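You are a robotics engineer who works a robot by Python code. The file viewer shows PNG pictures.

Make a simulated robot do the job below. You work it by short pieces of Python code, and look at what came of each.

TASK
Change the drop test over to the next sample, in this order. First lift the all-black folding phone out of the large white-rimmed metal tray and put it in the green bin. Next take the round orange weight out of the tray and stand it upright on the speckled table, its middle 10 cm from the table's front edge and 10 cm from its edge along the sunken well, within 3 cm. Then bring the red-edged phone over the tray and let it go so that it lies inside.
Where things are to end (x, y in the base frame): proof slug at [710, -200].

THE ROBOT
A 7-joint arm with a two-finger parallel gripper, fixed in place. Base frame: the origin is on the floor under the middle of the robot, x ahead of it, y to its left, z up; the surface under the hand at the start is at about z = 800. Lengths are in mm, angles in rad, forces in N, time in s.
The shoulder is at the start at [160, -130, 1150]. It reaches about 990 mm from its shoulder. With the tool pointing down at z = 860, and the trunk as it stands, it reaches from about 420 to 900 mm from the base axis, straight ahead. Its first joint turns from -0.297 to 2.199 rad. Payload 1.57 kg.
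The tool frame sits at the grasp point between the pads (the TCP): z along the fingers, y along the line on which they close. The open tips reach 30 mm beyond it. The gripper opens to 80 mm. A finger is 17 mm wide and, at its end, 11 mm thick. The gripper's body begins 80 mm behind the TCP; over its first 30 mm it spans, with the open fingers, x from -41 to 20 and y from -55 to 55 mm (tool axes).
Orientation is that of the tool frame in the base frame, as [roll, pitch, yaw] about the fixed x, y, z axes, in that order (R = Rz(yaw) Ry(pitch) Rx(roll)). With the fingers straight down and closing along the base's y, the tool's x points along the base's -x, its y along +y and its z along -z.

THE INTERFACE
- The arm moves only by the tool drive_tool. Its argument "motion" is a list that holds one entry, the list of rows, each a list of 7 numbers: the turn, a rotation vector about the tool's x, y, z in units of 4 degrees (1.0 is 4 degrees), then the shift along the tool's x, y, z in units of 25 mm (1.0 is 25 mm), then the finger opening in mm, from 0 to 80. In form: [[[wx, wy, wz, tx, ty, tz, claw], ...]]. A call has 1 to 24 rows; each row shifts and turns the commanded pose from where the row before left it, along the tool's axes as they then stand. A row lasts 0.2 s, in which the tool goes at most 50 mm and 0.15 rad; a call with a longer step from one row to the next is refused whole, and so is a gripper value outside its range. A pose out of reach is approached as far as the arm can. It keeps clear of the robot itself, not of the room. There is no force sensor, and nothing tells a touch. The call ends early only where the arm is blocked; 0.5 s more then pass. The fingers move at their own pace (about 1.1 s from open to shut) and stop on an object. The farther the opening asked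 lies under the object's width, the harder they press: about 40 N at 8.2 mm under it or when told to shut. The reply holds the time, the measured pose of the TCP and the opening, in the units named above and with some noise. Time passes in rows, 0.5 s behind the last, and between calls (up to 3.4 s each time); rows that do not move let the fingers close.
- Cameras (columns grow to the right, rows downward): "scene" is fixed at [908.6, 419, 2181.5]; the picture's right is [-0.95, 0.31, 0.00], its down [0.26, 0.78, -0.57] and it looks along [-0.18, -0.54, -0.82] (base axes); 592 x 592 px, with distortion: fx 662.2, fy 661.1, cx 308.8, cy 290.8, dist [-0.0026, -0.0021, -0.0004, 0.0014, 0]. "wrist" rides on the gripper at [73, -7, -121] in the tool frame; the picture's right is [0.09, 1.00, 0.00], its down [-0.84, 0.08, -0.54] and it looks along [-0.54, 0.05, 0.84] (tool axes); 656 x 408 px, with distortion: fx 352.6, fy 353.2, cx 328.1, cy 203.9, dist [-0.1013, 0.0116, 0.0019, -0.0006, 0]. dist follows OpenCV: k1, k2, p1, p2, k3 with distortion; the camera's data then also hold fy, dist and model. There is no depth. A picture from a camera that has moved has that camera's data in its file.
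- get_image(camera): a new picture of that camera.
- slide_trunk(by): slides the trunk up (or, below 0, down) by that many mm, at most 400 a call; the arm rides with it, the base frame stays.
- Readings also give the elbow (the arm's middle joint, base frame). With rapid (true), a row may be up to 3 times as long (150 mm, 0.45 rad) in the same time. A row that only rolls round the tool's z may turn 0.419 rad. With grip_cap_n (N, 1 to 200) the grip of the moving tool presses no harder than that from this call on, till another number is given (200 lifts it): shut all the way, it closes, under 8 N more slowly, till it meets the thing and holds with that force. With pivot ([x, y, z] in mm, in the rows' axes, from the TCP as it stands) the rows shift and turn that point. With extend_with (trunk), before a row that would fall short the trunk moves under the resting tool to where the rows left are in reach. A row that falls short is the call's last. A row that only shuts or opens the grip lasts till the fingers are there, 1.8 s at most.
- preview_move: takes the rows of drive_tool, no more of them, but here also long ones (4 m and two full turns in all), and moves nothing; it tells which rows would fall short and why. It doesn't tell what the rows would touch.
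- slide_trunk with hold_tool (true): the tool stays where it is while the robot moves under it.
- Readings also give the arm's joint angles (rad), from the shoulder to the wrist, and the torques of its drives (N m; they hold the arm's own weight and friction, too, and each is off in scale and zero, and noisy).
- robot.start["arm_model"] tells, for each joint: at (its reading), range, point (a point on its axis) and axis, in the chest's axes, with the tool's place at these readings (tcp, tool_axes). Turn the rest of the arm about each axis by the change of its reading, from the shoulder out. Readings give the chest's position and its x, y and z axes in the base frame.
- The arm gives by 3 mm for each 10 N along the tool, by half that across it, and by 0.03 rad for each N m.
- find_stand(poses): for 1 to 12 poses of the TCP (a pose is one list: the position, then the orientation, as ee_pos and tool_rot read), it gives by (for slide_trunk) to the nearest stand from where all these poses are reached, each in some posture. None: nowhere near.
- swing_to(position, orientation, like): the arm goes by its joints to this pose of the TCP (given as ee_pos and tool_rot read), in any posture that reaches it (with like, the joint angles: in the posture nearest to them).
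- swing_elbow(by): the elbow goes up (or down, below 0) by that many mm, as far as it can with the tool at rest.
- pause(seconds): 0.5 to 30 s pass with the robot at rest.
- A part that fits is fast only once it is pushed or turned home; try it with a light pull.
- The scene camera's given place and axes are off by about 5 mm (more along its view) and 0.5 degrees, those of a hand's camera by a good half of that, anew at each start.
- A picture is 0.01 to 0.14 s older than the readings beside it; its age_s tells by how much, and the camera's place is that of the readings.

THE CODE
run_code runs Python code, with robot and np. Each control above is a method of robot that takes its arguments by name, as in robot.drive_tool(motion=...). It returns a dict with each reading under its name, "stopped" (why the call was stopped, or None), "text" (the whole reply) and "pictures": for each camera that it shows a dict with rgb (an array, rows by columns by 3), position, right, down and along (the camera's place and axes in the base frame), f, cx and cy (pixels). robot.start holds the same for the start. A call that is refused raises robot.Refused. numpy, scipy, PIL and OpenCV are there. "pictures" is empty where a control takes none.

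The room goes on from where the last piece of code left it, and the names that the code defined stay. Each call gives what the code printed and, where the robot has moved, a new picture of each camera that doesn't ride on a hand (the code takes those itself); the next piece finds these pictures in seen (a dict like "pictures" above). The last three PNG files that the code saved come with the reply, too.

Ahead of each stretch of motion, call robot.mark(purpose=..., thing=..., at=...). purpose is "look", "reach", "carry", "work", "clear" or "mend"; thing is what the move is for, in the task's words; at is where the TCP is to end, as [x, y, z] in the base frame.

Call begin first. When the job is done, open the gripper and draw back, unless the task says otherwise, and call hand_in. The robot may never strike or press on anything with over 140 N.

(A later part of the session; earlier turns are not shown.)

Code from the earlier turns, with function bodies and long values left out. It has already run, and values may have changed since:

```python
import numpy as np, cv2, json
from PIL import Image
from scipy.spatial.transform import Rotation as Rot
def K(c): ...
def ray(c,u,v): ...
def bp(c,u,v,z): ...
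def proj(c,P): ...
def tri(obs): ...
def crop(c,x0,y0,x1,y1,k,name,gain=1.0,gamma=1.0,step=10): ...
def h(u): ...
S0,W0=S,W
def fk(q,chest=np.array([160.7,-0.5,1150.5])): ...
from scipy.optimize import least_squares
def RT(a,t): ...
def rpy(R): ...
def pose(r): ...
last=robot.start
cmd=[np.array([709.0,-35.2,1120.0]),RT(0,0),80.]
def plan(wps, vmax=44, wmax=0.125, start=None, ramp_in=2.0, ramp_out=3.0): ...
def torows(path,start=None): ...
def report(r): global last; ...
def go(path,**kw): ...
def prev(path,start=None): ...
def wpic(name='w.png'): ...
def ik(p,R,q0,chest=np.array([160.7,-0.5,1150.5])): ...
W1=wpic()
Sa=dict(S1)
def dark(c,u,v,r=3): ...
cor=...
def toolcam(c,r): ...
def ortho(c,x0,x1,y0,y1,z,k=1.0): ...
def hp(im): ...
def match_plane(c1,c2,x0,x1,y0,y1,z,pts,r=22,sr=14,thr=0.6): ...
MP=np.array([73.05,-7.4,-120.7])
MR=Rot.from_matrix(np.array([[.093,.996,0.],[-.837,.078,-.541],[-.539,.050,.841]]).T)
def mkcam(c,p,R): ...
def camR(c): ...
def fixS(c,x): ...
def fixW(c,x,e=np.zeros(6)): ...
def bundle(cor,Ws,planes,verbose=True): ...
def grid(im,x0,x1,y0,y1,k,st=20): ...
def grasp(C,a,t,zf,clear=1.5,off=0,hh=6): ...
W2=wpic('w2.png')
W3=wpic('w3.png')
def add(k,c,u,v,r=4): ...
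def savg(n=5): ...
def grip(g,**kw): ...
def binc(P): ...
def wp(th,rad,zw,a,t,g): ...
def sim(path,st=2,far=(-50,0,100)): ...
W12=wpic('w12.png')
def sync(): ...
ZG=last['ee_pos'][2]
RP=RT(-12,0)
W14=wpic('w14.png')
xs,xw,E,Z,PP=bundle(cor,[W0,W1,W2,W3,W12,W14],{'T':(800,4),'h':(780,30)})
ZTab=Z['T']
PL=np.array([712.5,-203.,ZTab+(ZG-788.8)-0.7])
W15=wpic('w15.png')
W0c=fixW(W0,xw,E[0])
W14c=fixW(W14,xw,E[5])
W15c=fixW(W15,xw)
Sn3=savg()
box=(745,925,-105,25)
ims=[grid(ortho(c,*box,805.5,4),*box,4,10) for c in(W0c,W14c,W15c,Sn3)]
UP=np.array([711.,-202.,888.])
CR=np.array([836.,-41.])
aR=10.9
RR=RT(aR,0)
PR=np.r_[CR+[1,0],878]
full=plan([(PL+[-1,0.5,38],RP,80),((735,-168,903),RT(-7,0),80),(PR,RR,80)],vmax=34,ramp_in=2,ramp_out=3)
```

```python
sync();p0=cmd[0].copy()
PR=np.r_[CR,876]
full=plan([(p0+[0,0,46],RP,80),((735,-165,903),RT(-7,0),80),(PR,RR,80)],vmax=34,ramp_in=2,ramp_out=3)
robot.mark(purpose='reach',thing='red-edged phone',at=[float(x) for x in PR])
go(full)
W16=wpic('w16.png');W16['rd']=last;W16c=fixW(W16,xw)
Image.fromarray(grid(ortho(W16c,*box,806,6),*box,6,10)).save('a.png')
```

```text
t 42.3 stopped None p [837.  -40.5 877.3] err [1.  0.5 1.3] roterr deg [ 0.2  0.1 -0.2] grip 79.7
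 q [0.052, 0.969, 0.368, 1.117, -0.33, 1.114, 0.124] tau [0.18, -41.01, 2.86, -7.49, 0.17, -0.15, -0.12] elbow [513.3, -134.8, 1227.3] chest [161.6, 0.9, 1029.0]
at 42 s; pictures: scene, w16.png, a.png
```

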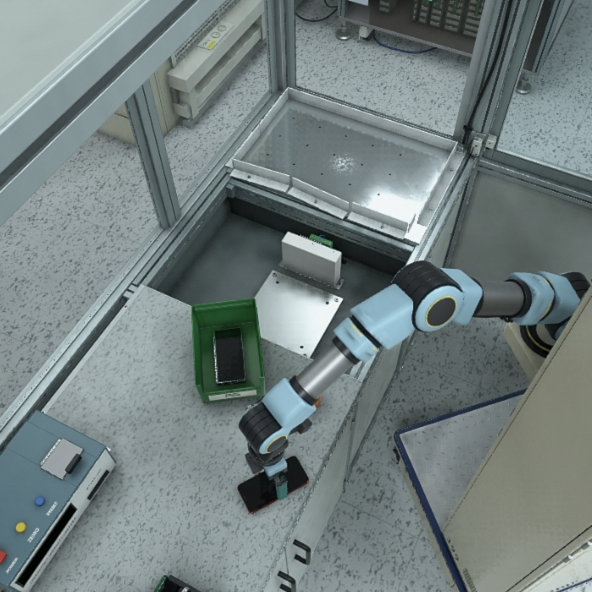

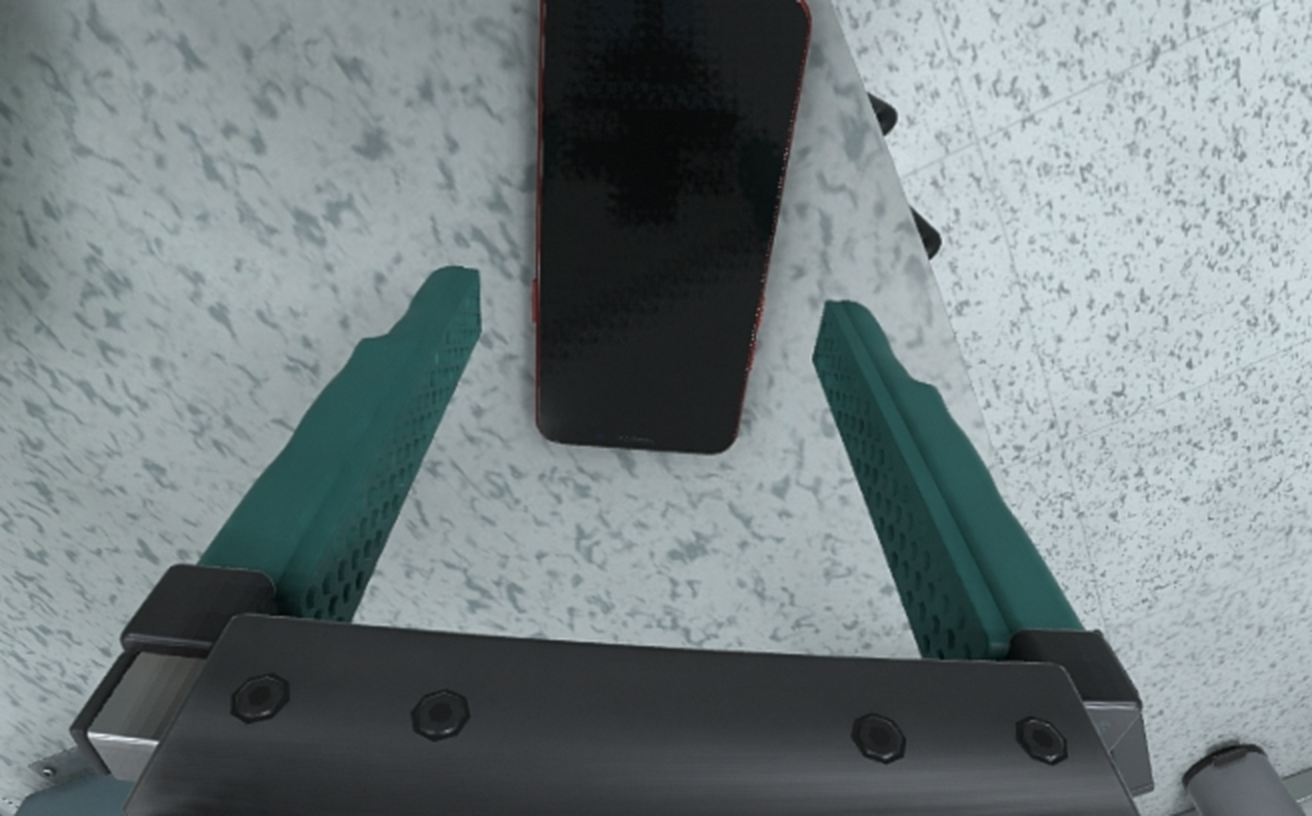

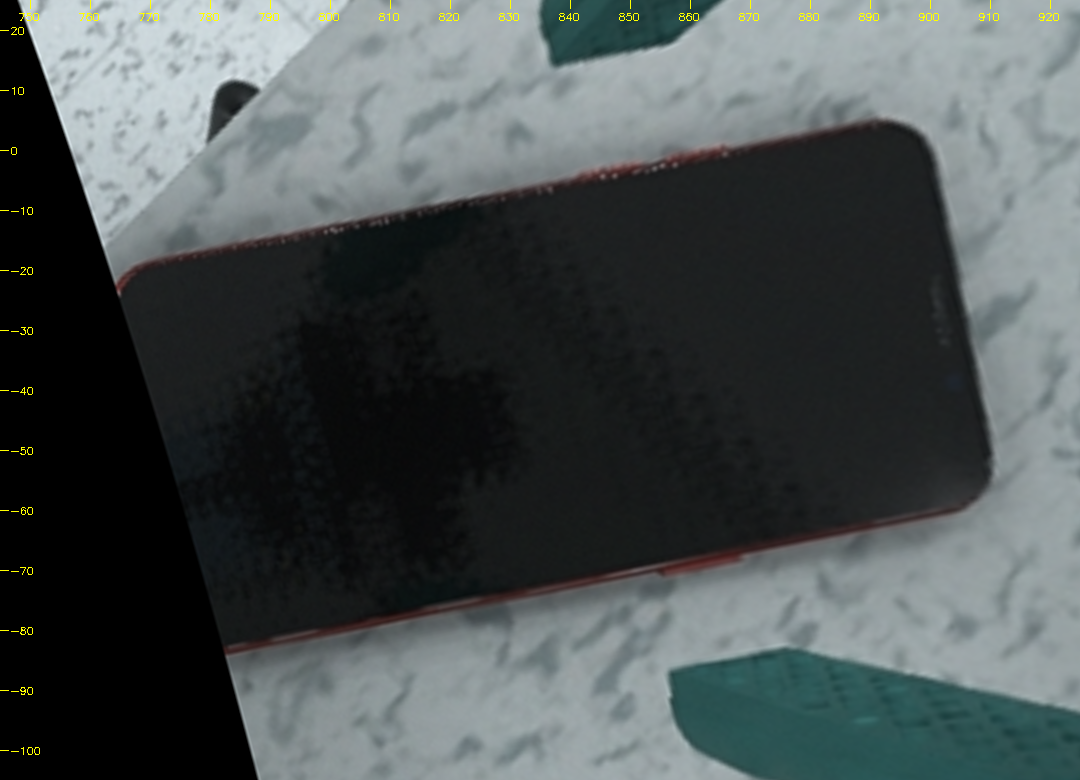

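```python
GR=np.array([833.2,-40.8,828.4])
robot.mark(purpose='reach',thing='red-edged phone',at=[float(x) for x in GR])
go(plan([(GR,RR,80)],vmax=15,ramp_in=1.5,ramp_out=4))
W17=wpic('w17.png');W17['rd']=last;W17c=fixW(W17,xw)
Image.fromarray(grid(ortho(W17c,*box,806,6),*box,6,10)).save('a.png')
Mx=match_plane(W17c,W16c,580,1150,-400,200,798.5,[(800,-130),(830,-140),(790,-160),(950,-20),(960,-50),(940,10),(820,-180)],r=14,sr=8,thr=0.7)
for m in Mx: print(m[:3],tri(m[3]))
```

```text
t 43.8 stopped None p [834.6 -41.2 831.5] err [ 1.4 -0.4  3.1] roterr deg [ 0.2  0.1 -0.2] grip 79.7
 q [0.047, 1.018, 0.349, 1.154, -0.342, 1.026, 0.136] tau [-0.53, -39.93, 2.76, -7.87, 0.17, -0.12, -0.16] elbow [522.5, -136.4, 1211.8] chest [161.6, 0.9, 1029.0]
((800, -130), array([6.1, 2.2]), np.float32(0.9753639)) (array([ 803.1, -129. ,  798.3]), [3.2, 3.2])
((830, -140), array([ 2.3, -0.7]), np.float32(0.9350778)) (array([ 835.9, -146.3,  785.8]), [0.6, 0.6])
at 44 s; pictures: scene, w17.png, a.png
```

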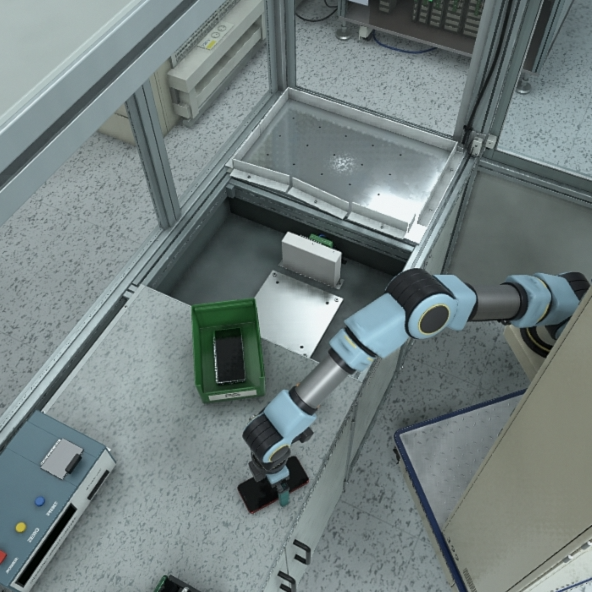

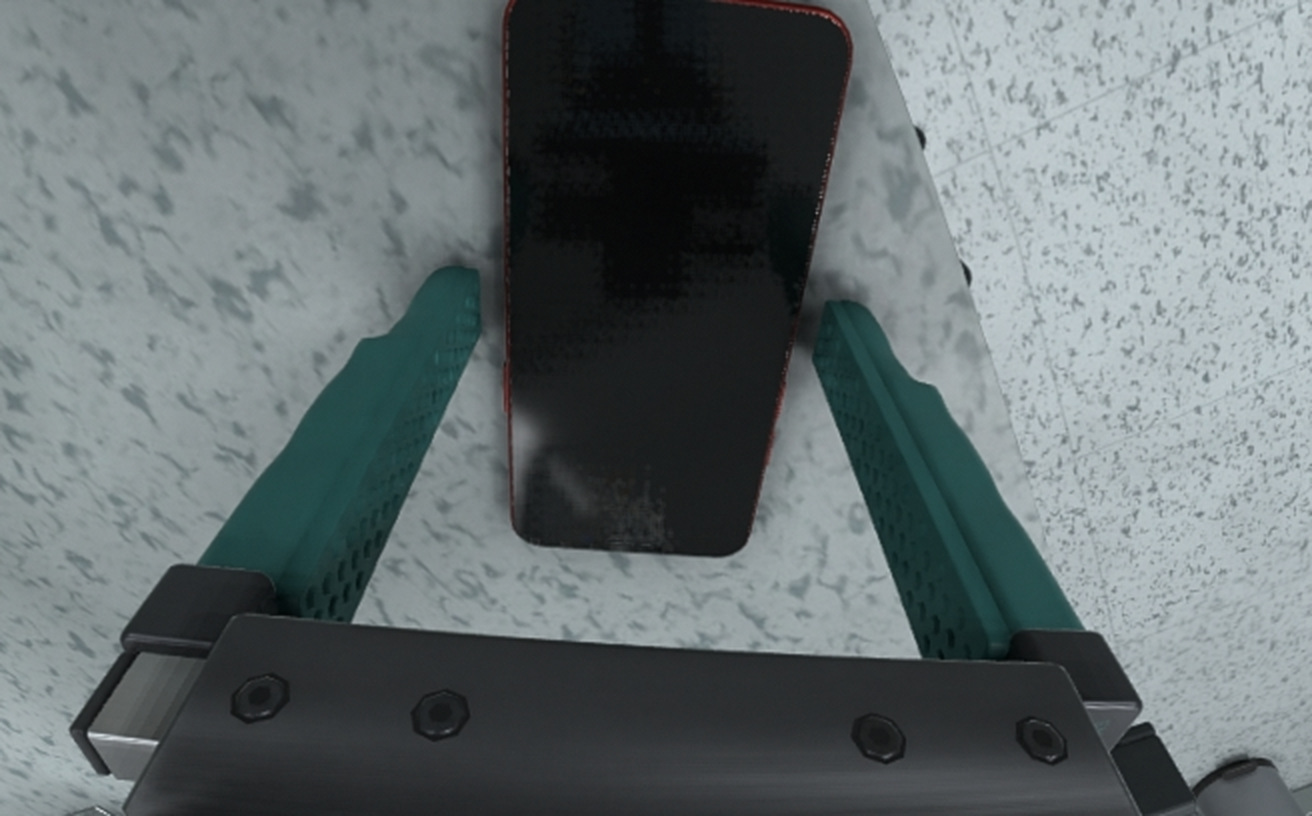

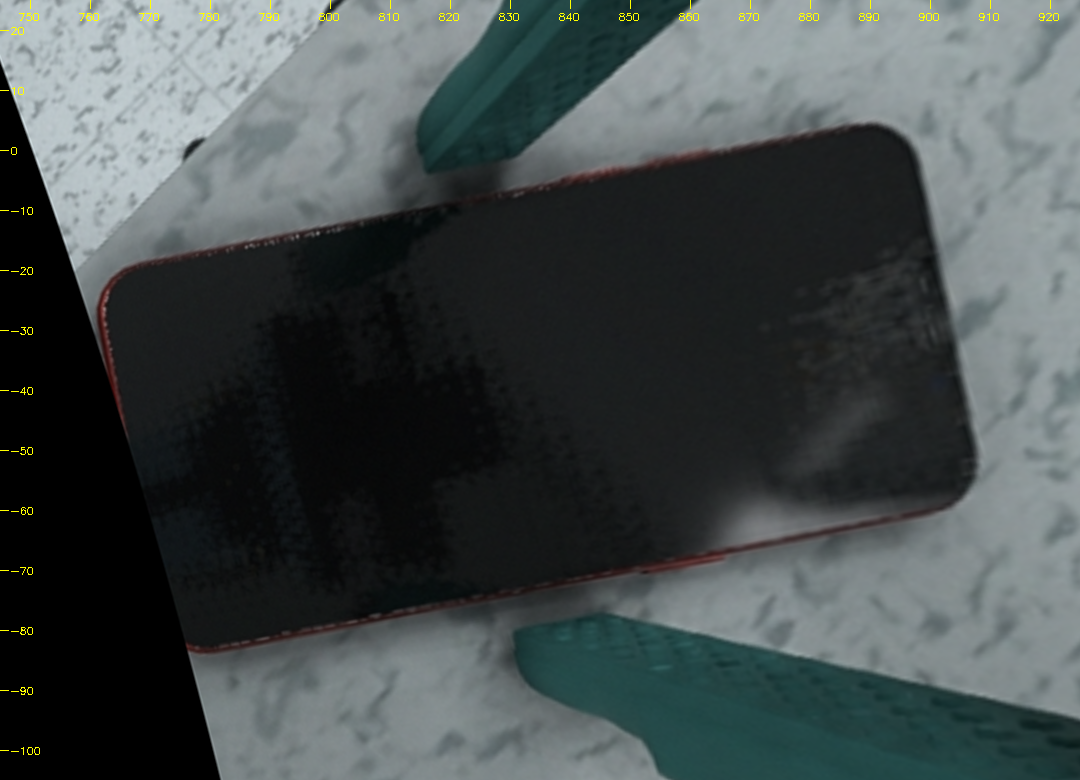

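```python
Scf=fixS(Sa,xs)
def gap(Wc,ref,pts,z=797.5):
    c=Wc
    for it in range(2):
        Mx=match_plane(ref,c,580,1150,-400,200,z,pts,r=14,sr=9,thr=0.75)
        P=np.array([[m[0][0],m[0][1],z] for m in Mx]);uv=np.array([m[3][1][1:] for m in Mx])
        def f(x): return (proj(fixS(Wc,x),P)-uv).ravel().tolist()+list(x[3:5]/0.004)
        o=least_squares(f,np.zeros(6),loss='soft_l1',x_scale=[1,1,1,.01,.01,.01]);c=fixS(Wc,o.x)
    Rt=camR(c)*(Rot.from_rotvec(xw[3:])*MR).inv();tcp=c['position']-Rt.apply(MP+xw[:3])
    print(len(P),'rms',np.sqrt(np.mean(o.fun**2)).round(2),'tcp',tcp,'tips above table',[round(float((tcp+Rt.apply([0,s*40,30]))[2]-z),1) for s in(-1,1)])
pts=[(x,y) for x in range(760,1001,18) for y in range(-210,70,18)]
def free(c,P):
    u,v=proj(c,P)[0]
    return 20<u<636 and 20<v<290
ok=[p for p in pts if free(W17c,[*p,798]) and not(abs((np.array(p)-CR)@[.982,.189])<88 and abs((np.array(p)-CR)@[-.189,.982])<52) and (p[0]-700)*.719-(p[1]+72)*.695>20]
gap(W17c,Scf,ok);gap(W17c,W0c,ok);gap(W16c,W0c,ok)
```

```text
18 rms 0.47 tcp [834.5 -41.6 831.1] tips above table [3.4, 3.9]
3 rms 0.22 tcp [832.9 -41.1 833.3] tips above table [5.6, 6.0]
3 rms 0.21 tcp [836.3 -42.2 876.7] tips above table [49.0, 49.4]
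at 44 s; pictures: none, as the robot has not moved
```

```python
GR2=GR+[-0.4,0.6,-2.2]
robot.mark(purpose='reach',thing='red-edged phone',at=[834.2,-40.6,829.2])
r=robot.drive_tool(motion=[torows([(GR2,RR,74.)])+[[0,0,0,0,0,0,48.]]*4]);cmd[:]=[GR2,RR,48.];report(r)
ZR=last['ee_pos'][2]
W18=wpic('w18.png');W18['rd']=last
```

```text
t 45.1 stopped None p [834.1 -41.2 831. ] err [ 1.3 -1.   4.8] roterr deg [ 0.1  0.  -0. ] grip 67.3
 q [0.045, 1.019, 0.347, 1.152, -0.344, 1.025, 0.138] tau [-2.19, -37.04, 3.82, -6.37, 0.72, -0.62, -0.13] elbow [522.9, -130.4, 1214.4] chest [161.4, 0.8, 1029.0]
at 45 s; pictures: scene, w18.png
```

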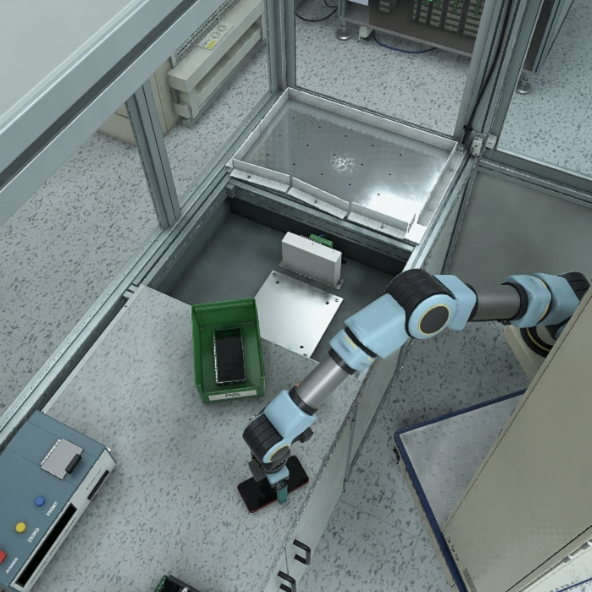

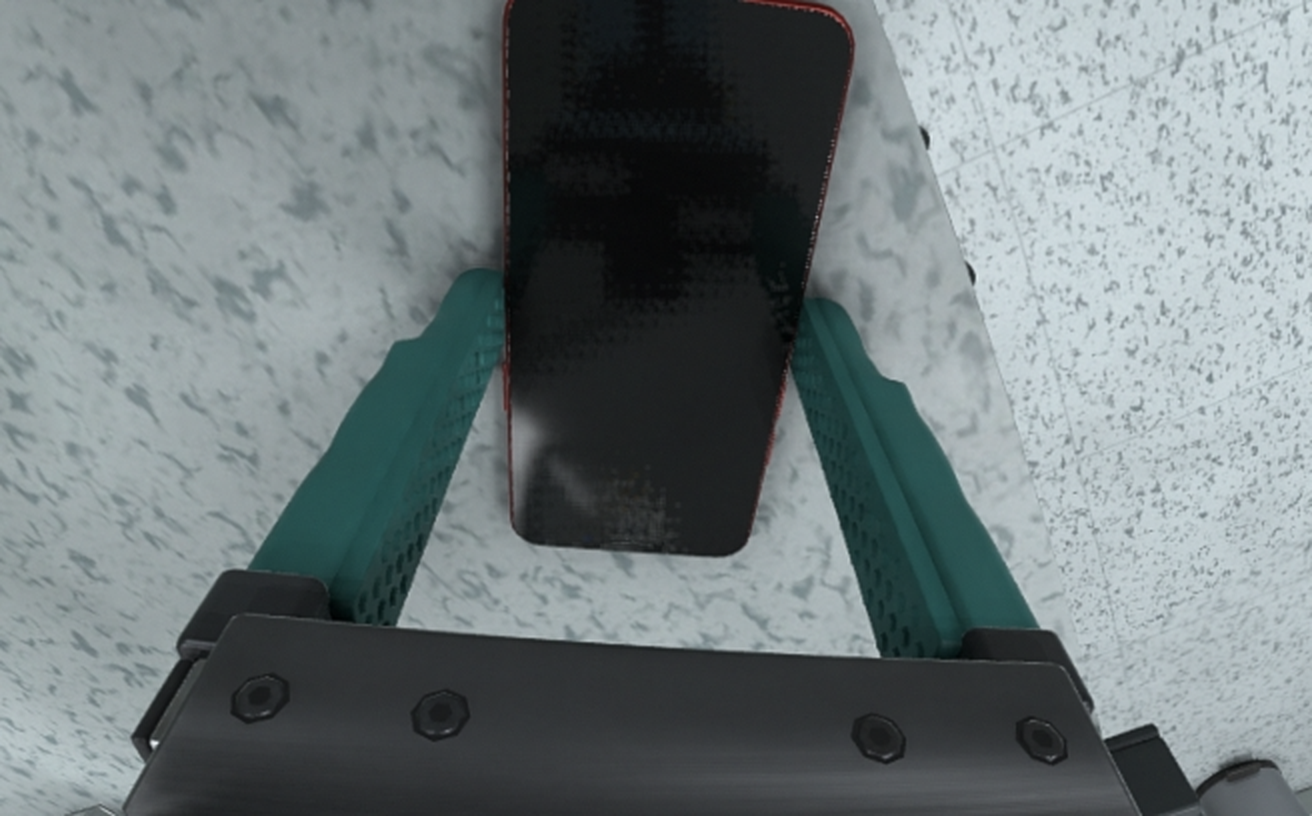

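```python
L2=GR2+[-3,-3,45]
robot.mark(purpose='carry',thing='red-edged phone',at=[float(x) for x in L2])
go(plan([(GR2+[0,0,20],RR,48),(L2,RR,48)],vmax=16,ramp_in=2.5,ramp_out=1.5))
W19=wpic('w19.png');W19['rd']=last
```

```text
t 46.6 stopped None p [832.7 -44.5 871.6] err [ 2.9 -1.3  0.4] roterr deg [ 0.3  0.1 -0. ] grip 67.3
 q [0.058, 0.958, 0.36, 1.154, -0.325, 1.086, 0.122] tau [-0.98, -42.25, 2.6, -7.84, 0.17, -0.11, -0.11] elbow [510.4, -137.1, 1231.8] chest [161.7, 0.9, 1029.0]
at 47 s; pictures: scene, w19.png
```

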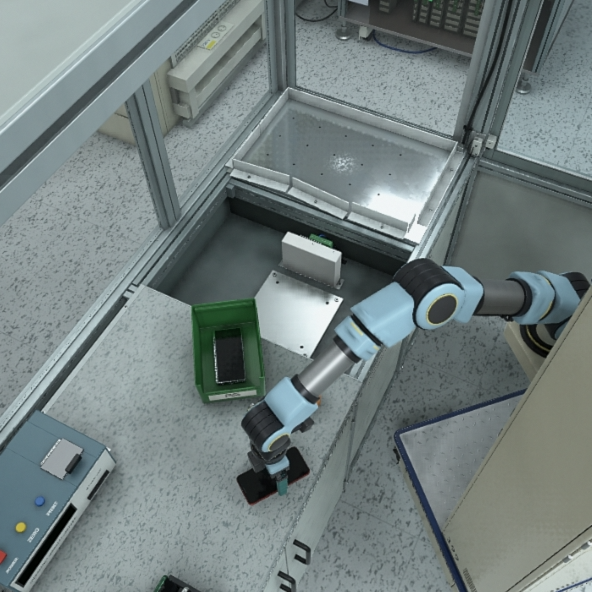

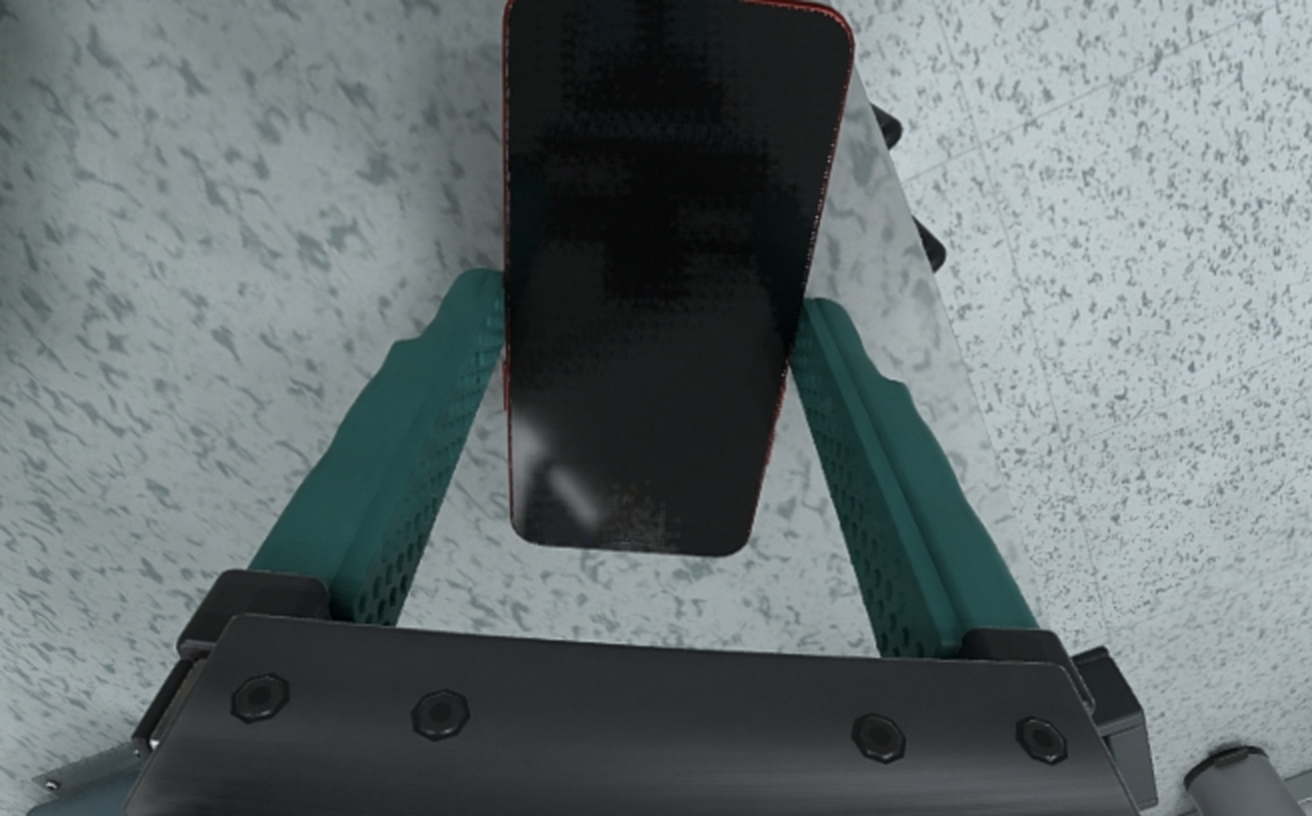

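```python
RD=RT(-45,0);HD=np.array([347.,-845.,850.])
path6=plan([((775,-130,925),RT(4,0),48),((560,-520,935),RT(-24,0),48),((375,-808,912),RT(-43,0),48),(HD,RD,48)],vmax=45,wmax=.12,ramp_in=2.5,ramp_out=3.5)
prev(path6);sim(path6,far=(-70,0,33))
if len(path6)<=26:
    robot.mark(purpose='carry',thing='red-edged phone',at=[float(x) for x in HD])
```

```text
25 rows: every row is in reach
0 [825.6 -49.6 876.2] [0.07, 0.93, 0.36, 1.19, -0.33, 1.07, 0.13] e 0.0 dq 0.04 far [894.5 -37.  843.2] n 116
2 [794.1 -98.8 914.2] [0.16, 0.8, 0.36, 1.35, -0.29, 1.05, 0.13] e 0.0 dq 0.09 far [863.7 -90.9 881.2] n 131
4 [ 749.3 -174.1  927.6] [0.3, 0.68, 0.34, 1.53, -0.25, 0.98, 0.1] e 0.0 dq 0.09 far [ 819.3 -173.3  894.6] n 156
6 [ 706.1 -252.6  930.9] [0.44, 0.6, 0.31, 1.65, -0.22, 0.92, 0.04] e 0.0 dq 0.07 far [ 775.8 -258.9  897.9] n 184
8 [ 664.  -331.7  933.1] [0.59, 0.56, 0.28, 1.72, -0.19, 0.9, -0.04] e 0.0 dq 0.07 far [ 732.8 -344.8  900.1] n 213
10 [ 621.8 -410.7  934.4] [0.73, 0.55, 0.25, 1.72, -0.17, 0.89, -0.13] e 0.0 dq 0.07 far [ 688.9 -430.5  901.4] n 241
12 [ 578.2 -489.   935. ] [0.86, 0.57, 0.21, 1.68, -0.14, 0.91, -0.21] e 0.0 dq 0.07 far [ 643.1 -515.   902. ] n 267
14 [ 532.3 -565.9  934.6] [0.99, 0.61, 0.18, 1.6, -0.13, 0.95, -0.29] e 0.0 dq 0.06 far [ 594.6 -597.9  901.6] n 290
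16 [ 485. -642.  932.] [1.1, 0.69, 0.15, 1.46, -0.11, 1.0, -0.36] e 0.0 dq 0.08 far [ 544.2 -679.5  899. ] n 310
18 [ 436.7 -717.3  926.5] [1.2, 0.8, 0.12, 1.26, -0.1, 1.09, -0.42] e 0.0 dq 0.11 far [ 492.4 -759.7  893.5] n 329
20 [ 387.  -791.1  915.9] [1.29, 0.96, 0.1, 0.98, -0.09, 1.21, -0.47] e 0.0 dq 0.15 far [ 439.  -837.9  882.9] n 345
22 [ 354.4 -835.6  872.3] [1.33, 1.12, 0.09, 0.76, -0.08, 1.26, -0.49] e 0.0 dq 0.07 far [ 404.3 -884.6  839.3] n 352
24 [ 347. -845.  850.] [1.34, 1.18, 0.08, 0.7, -0.08, 1.26, -0.5] e 0.0 dq 0.02 far [ 396.5 -894.5  817. ] n 353
at 47 s; pictures: scene
```

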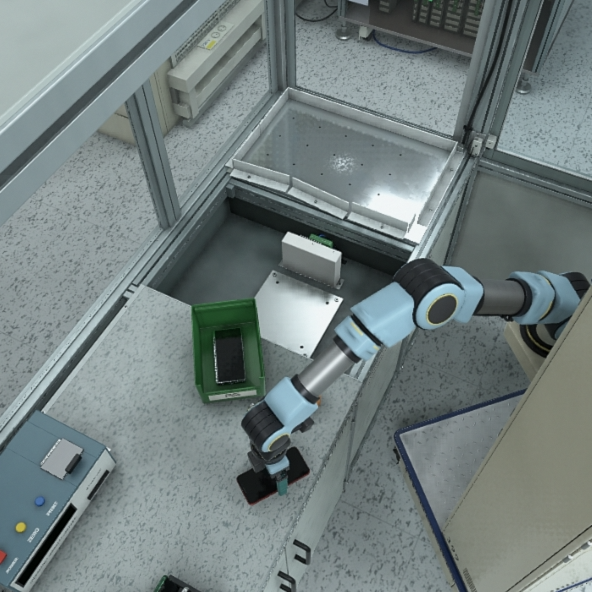

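```python
HD=np.array([347.,-845.,858.])
path6=plan([((755,-120,935),RT(3,0),48),((545,-510,950),RT(-24,0),48),((375,-805,918),RT(-43,0),48),(HD,RD,48)],vmax=47,wmax=.12,ramp_in=2.5,ramp_out=3)
def bin_clear(path):
    best=1e9;pp=[(cmd[0],cmd[1],0)]+path
    for (p,R,_),(p2,R2,_) in zip(pp[:-1],pp[1:]):
        for s in np.linspace(0,1,5):
            for x in np.linspace(-73,70,6):
                for y in(-45,0,45):
                    P=(1-s)*(p+R@[x,y,33])+s*(p2+R2@[x,y,33]);b=binc(P)
                    best=min(best,np.linalg.norm([max(-3-b[0],b[0]-212,0),max(abs(b[1])-77,0),max(b[2]-899,0)]))
    return best
c=bin_clear(path6);print(len(path6),c);prev(path6)
if c>25 and len(path6)<=24:
    robot.mark(purpose='carry',thing='red-edged phone',at=[float(x) for x in HD])
    go(path6)
    W20=wpic('w20.png');W20['rd']=last
```

```text
24 12.462254370026516
24 rows: every row is in reach
at 47 s; pictures: scene
```

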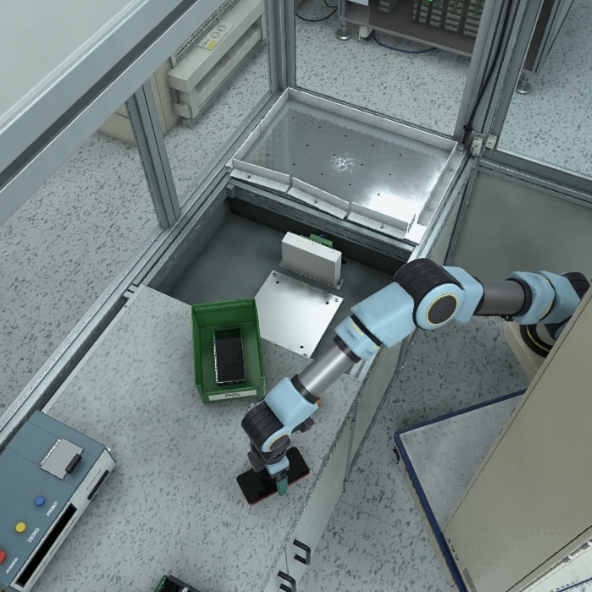

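```python
path6=plan([((750,-125,962),RT(3,0),48),((545,-510,965),RT(-24,0),48),((378,-800,920),RT(-43,0),48),(HD,RD,48)],vmax=48,wmax=.12,ramp_in=2.5,ramp_out=3)
c=bin_clear(path6);print(len(path6),c,max(np.linalg.norm(r[3:6])*25 for r in torows(path6)));prev(path6)
if c>25 and len(path6)<=24:
    robot.mark(purpose='carry',thing='red-edged phone',at=[float(x) for x in HD])
    go(path6)
    W20=wpic('w20.png');W20['rd']=last
```

```text
24 32.970474796987816 47.494649059684576
24 rows: every row is in reach
t 52.7 stopped None p [ 344.6 -843.8  855.2] err [-2.4  1.2 -2.8] roterr deg [ 0.1  0.2 -0.4] grip 67.3
 q [1.339, 1.162, 0.066, 0.724, -0.068, 1.26, -0.499] tau [-0.51, -45.82, 0.56, -8.96, 0.16, -0.04, -0.12] elbow [255.3, -505.0, 1154.2] chest [160.0, -0.6, 1030.9]
at 53 s; pictures: scene, w20.png
```

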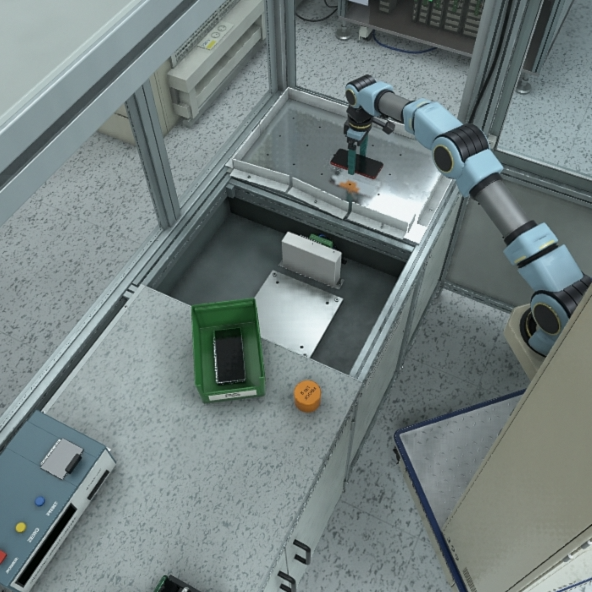

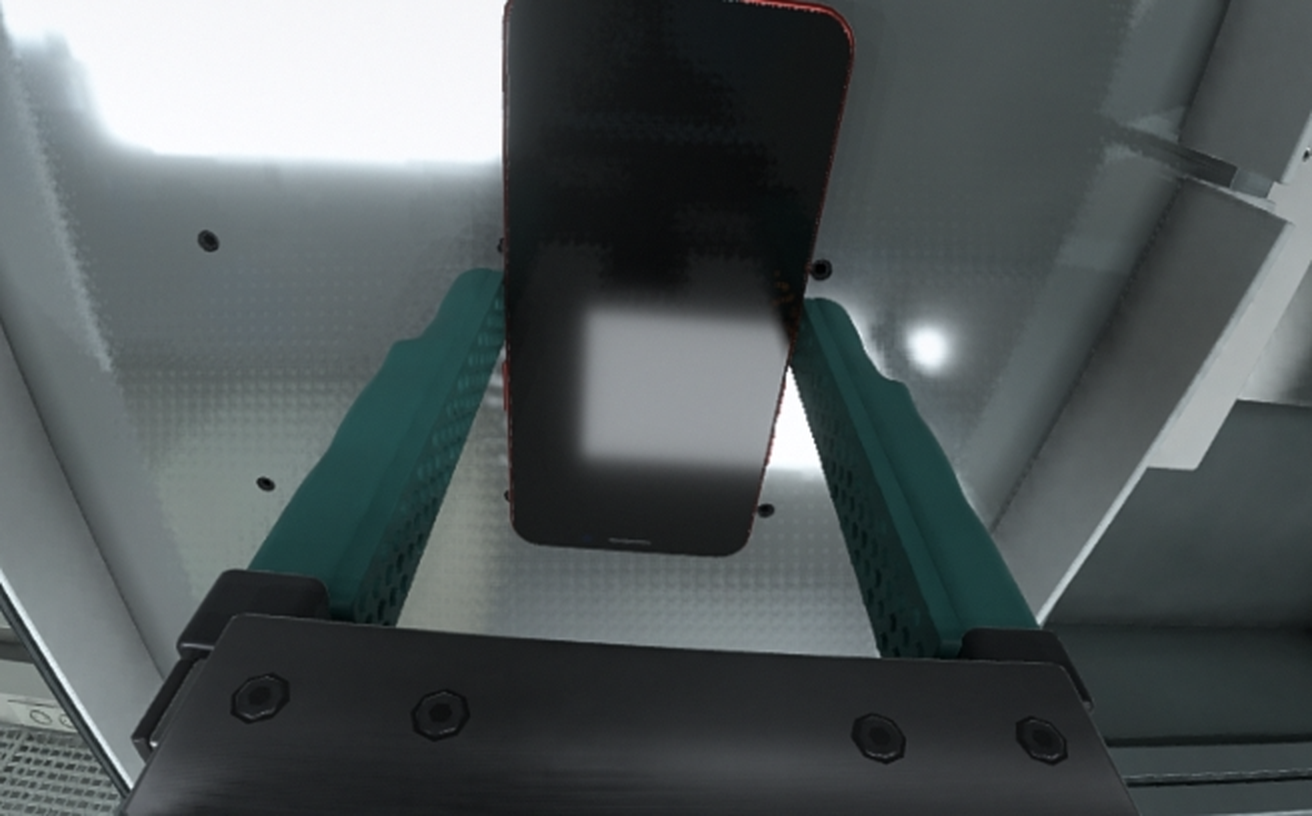

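```python
Sn4=savg()
crop(Sn4,310,125,400,215,11,'a.png')
W20c=fixW(W20,xw);print(proj(W20c,[382,-817,789])*2)
print(bp(Sn4,349,186,789))
```

```text
[[808.1 297.1]]
[ 382.3 -803.   789. ]
at 53 s; pictures: a.png
```

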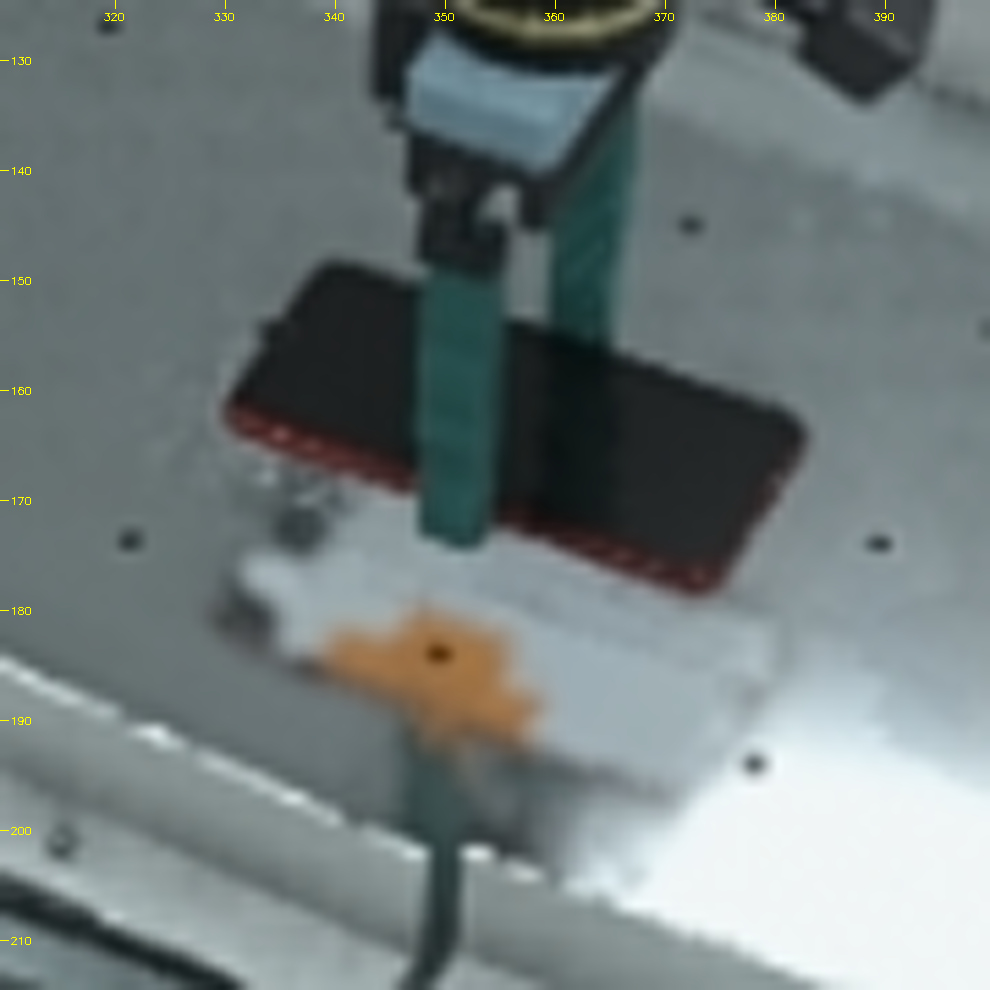

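```python
D=HD+[0,0,-33.7]
robot.mark(purpose='carry',thing='red-edged phone',at=[345,-844,822])
go(plan([(D,RD,48)],vmax=13,ramp_in=1.5,ramp_out=3.5))
W21=wpic('w21.png');W21['rd']=last
```

```text
t 54.1 stopped None p [ 344.1 -842.   821.4] err [-2.9  3.  -2.9] roterr deg [ 0.2  0.3 -0.4] grip 67.3
 q [1.337, 1.199, 0.065, 0.742, -0.068, 1.208, -0.497] tau [-0.69, -46.77, 0.91, -8.83, 0.13, -0.1, -0.11] elbow [250.8, -507.2, 1139.9] chest [160.0, -0.7, 1030.9]
at 54 s; pictures: scene, w21.png
```

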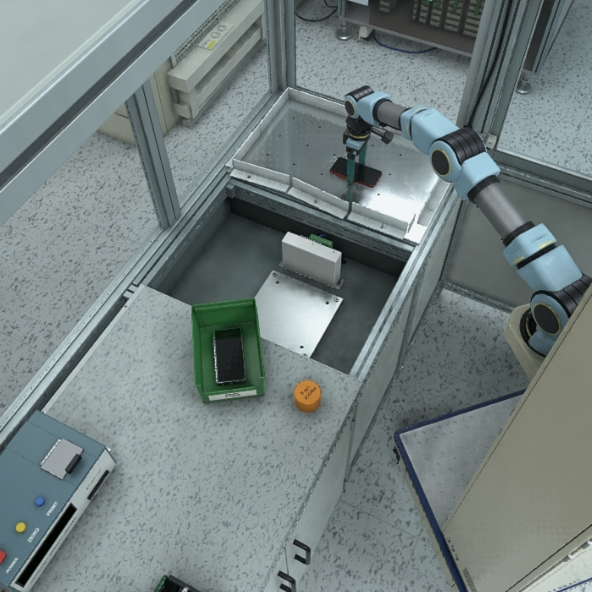

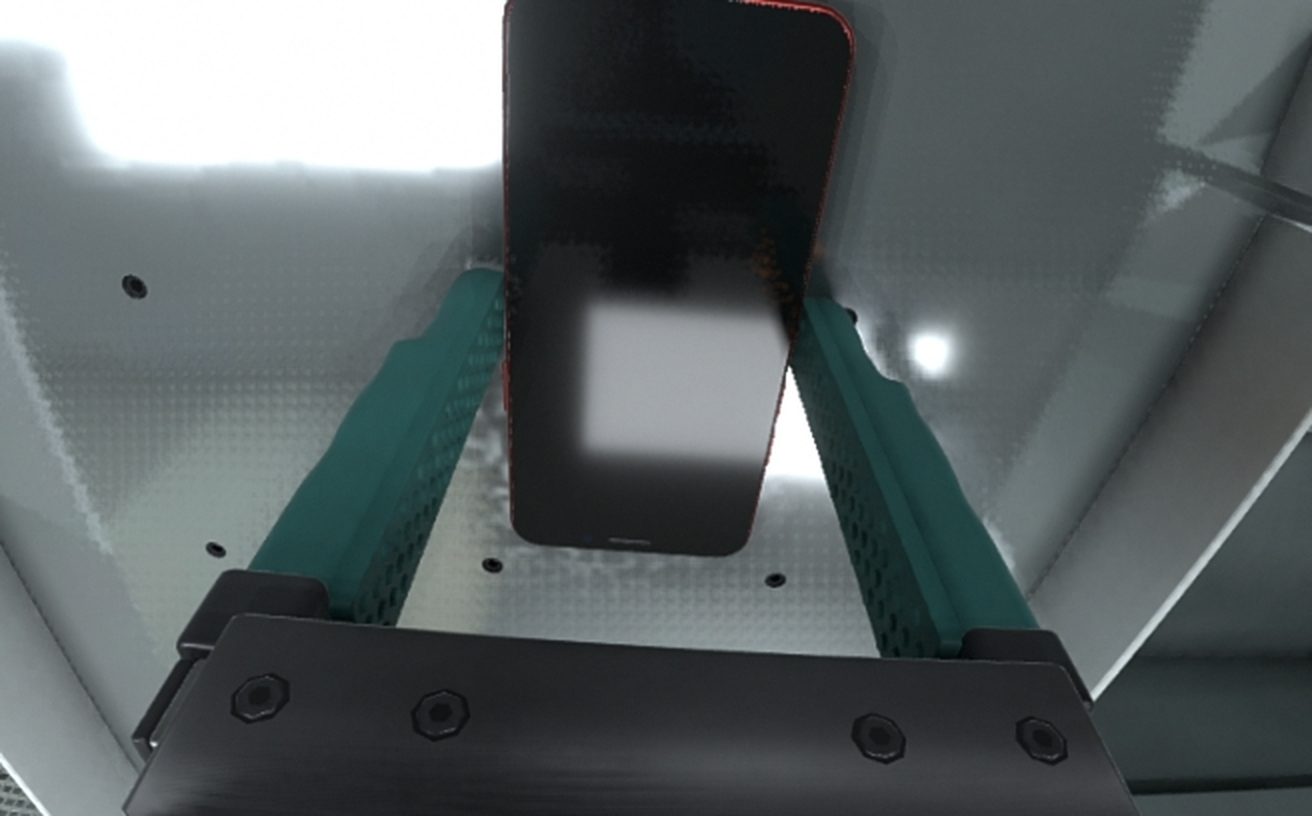

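```python
END=np.array([345.,-735.,975.])
robot.mark(purpose='clear',thing='red-edged phone',at=[float(x) for x in END])
r=grip(80)
if r['grip_width']>76:
    go(plan([(D+[0,2,45],RD,80),(END,RD,80)],vmax=38,ramp_in=2.5,ramp_out=3))
W22=wpic('w22.png');W22['rd']=last
Sf=savg()
box=(560,960,-480,-80)
im=grid(ortho(Sf,*box,840,2),*box,2,40);cv2.drawMarker(im,(int((710-560)*2),int((-80+200)*2)),(0,0,255),cv2.MARKER_CROSS,20,1)
Image.fromarray(im).save('a.png')
Image.fromarray(np.hstack([cv2.resize(Sa['rgb'],None,fx=1.3,fy=1.3),cv2.resize(Sf['rgb'],None,fx=1.3,fy=1.3)])).save('b.png')
```

```text
t 54.9 stopped None p [ 343.7 -842.1  821.4] err [-3.3  2.9 -2.9] roterr deg [ 0.2 -0.1 -0.4] grip 79.7
 q [1.342, 1.196, 0.068, 0.75, -0.065, 1.197, -0.501] tau [-0.87, -44.39, 0.84, -8.21, 0.13, -0.01, -0.1] elbow [251.6, -508.1, 1140.4] chest [159.9, -0.6, 1030.9]
t 57.1 stopped None p [ 343.8 -732.6  972.3] err [-1.2  2.4 -2.7] roterr deg [ 0.1 -0.1 -0.4] grip 79.7
 q [1.319, 0.698, 0.072, 1.311, -0.047, 1.134, -0.452] tau [-0.37, -35.16, 0.93, -8.72, 0.21, 0.04, -0.15] elbow [234.4, -407.4, 1314.9] chest [159.9, -0.4, 1030.9]
at 57 s; pictures: scene, w22.png, a.png, b.png
```

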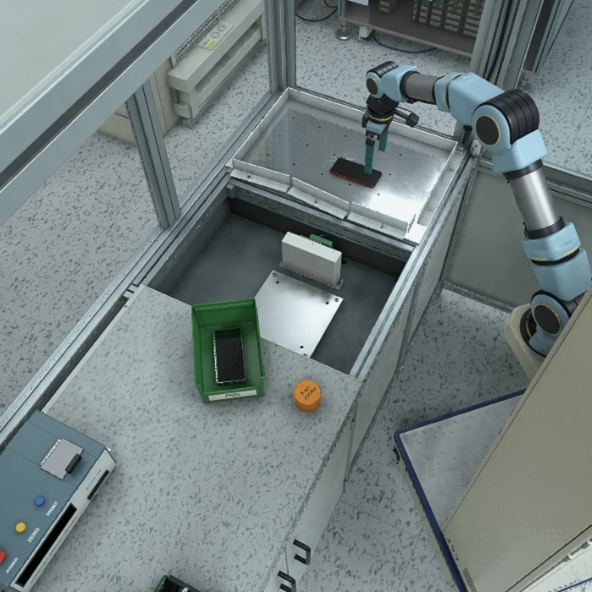

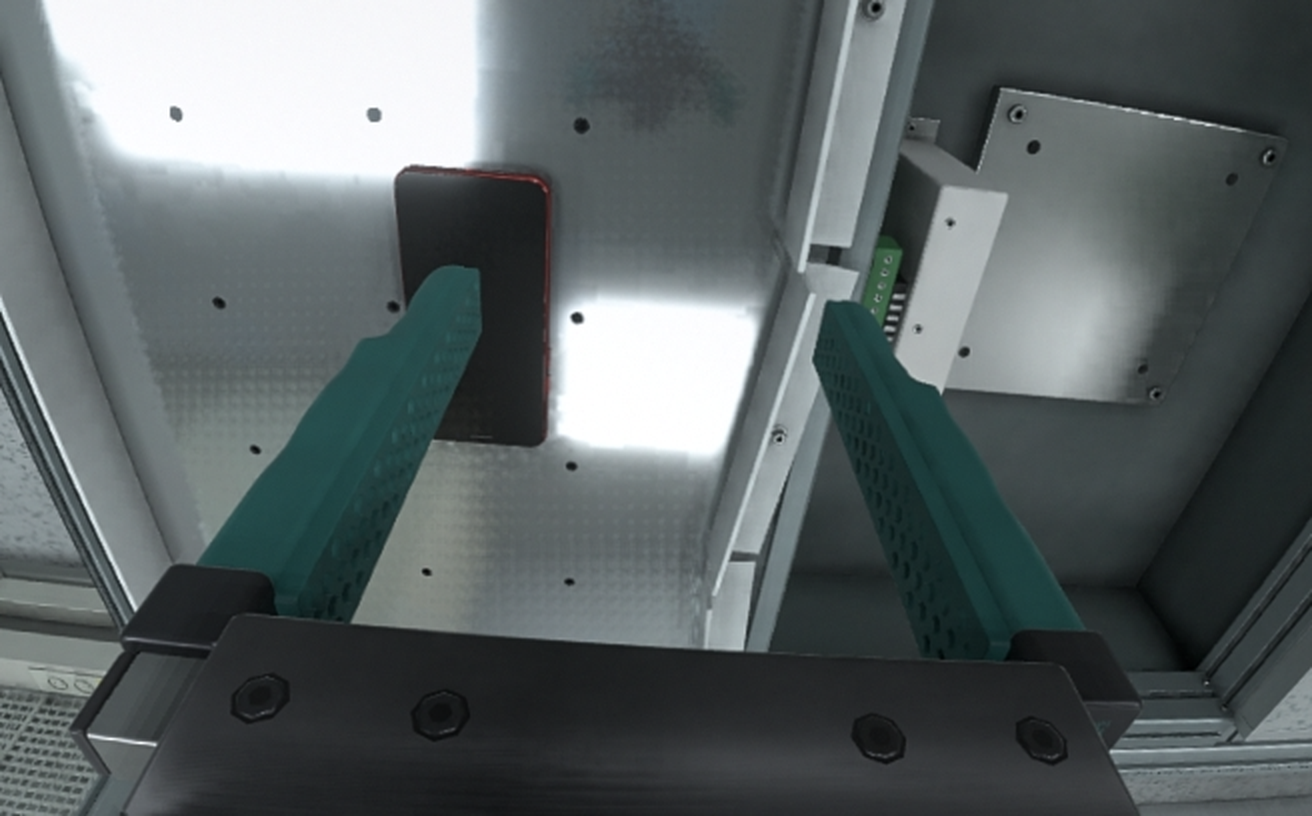

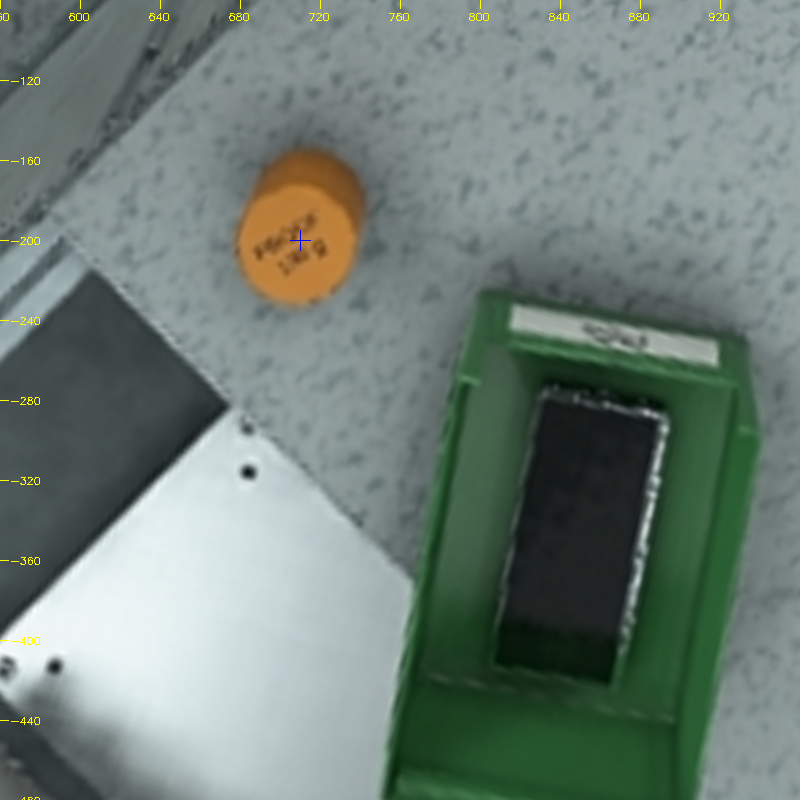

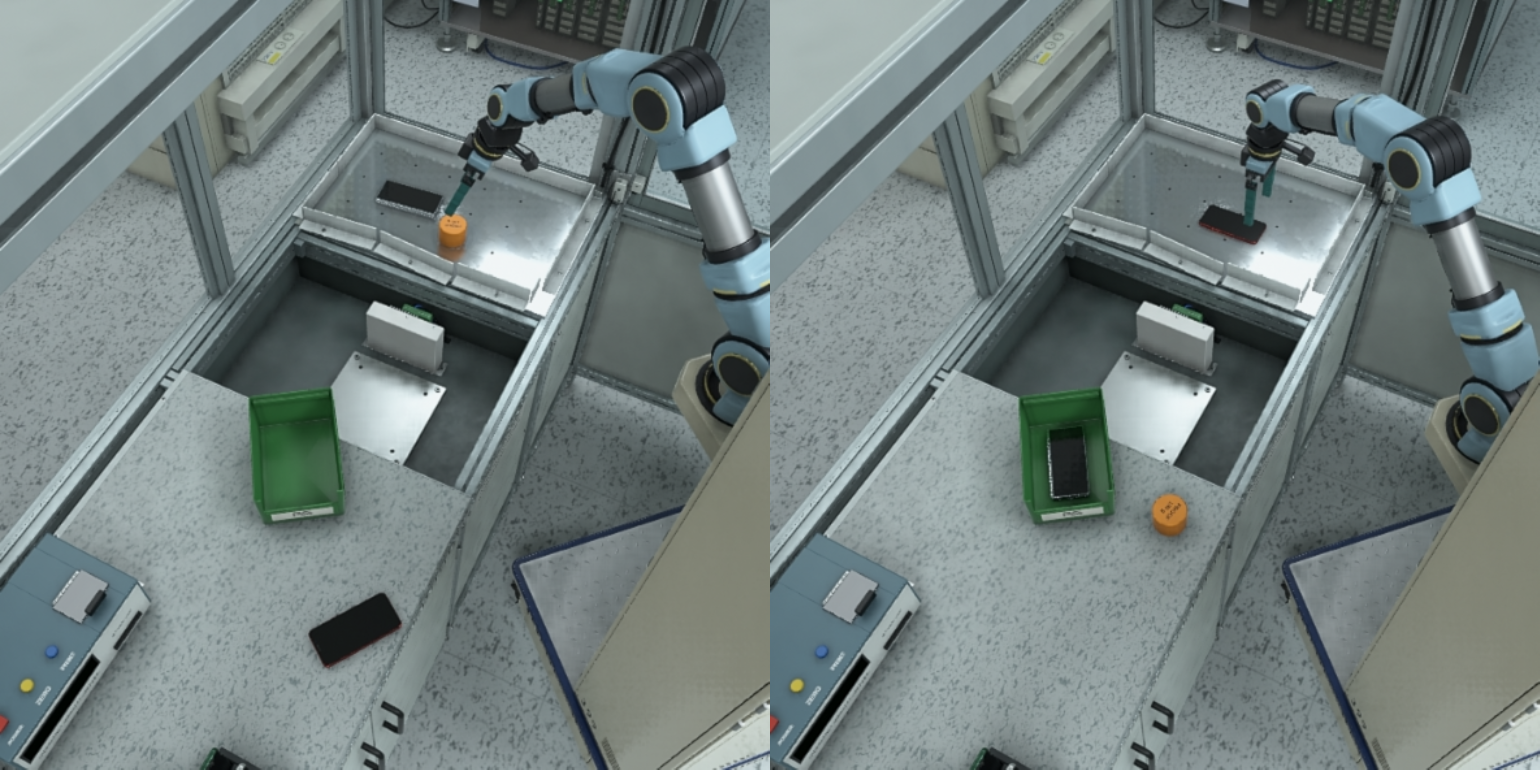

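Request:
hand_in()

```text
Handed in.
```

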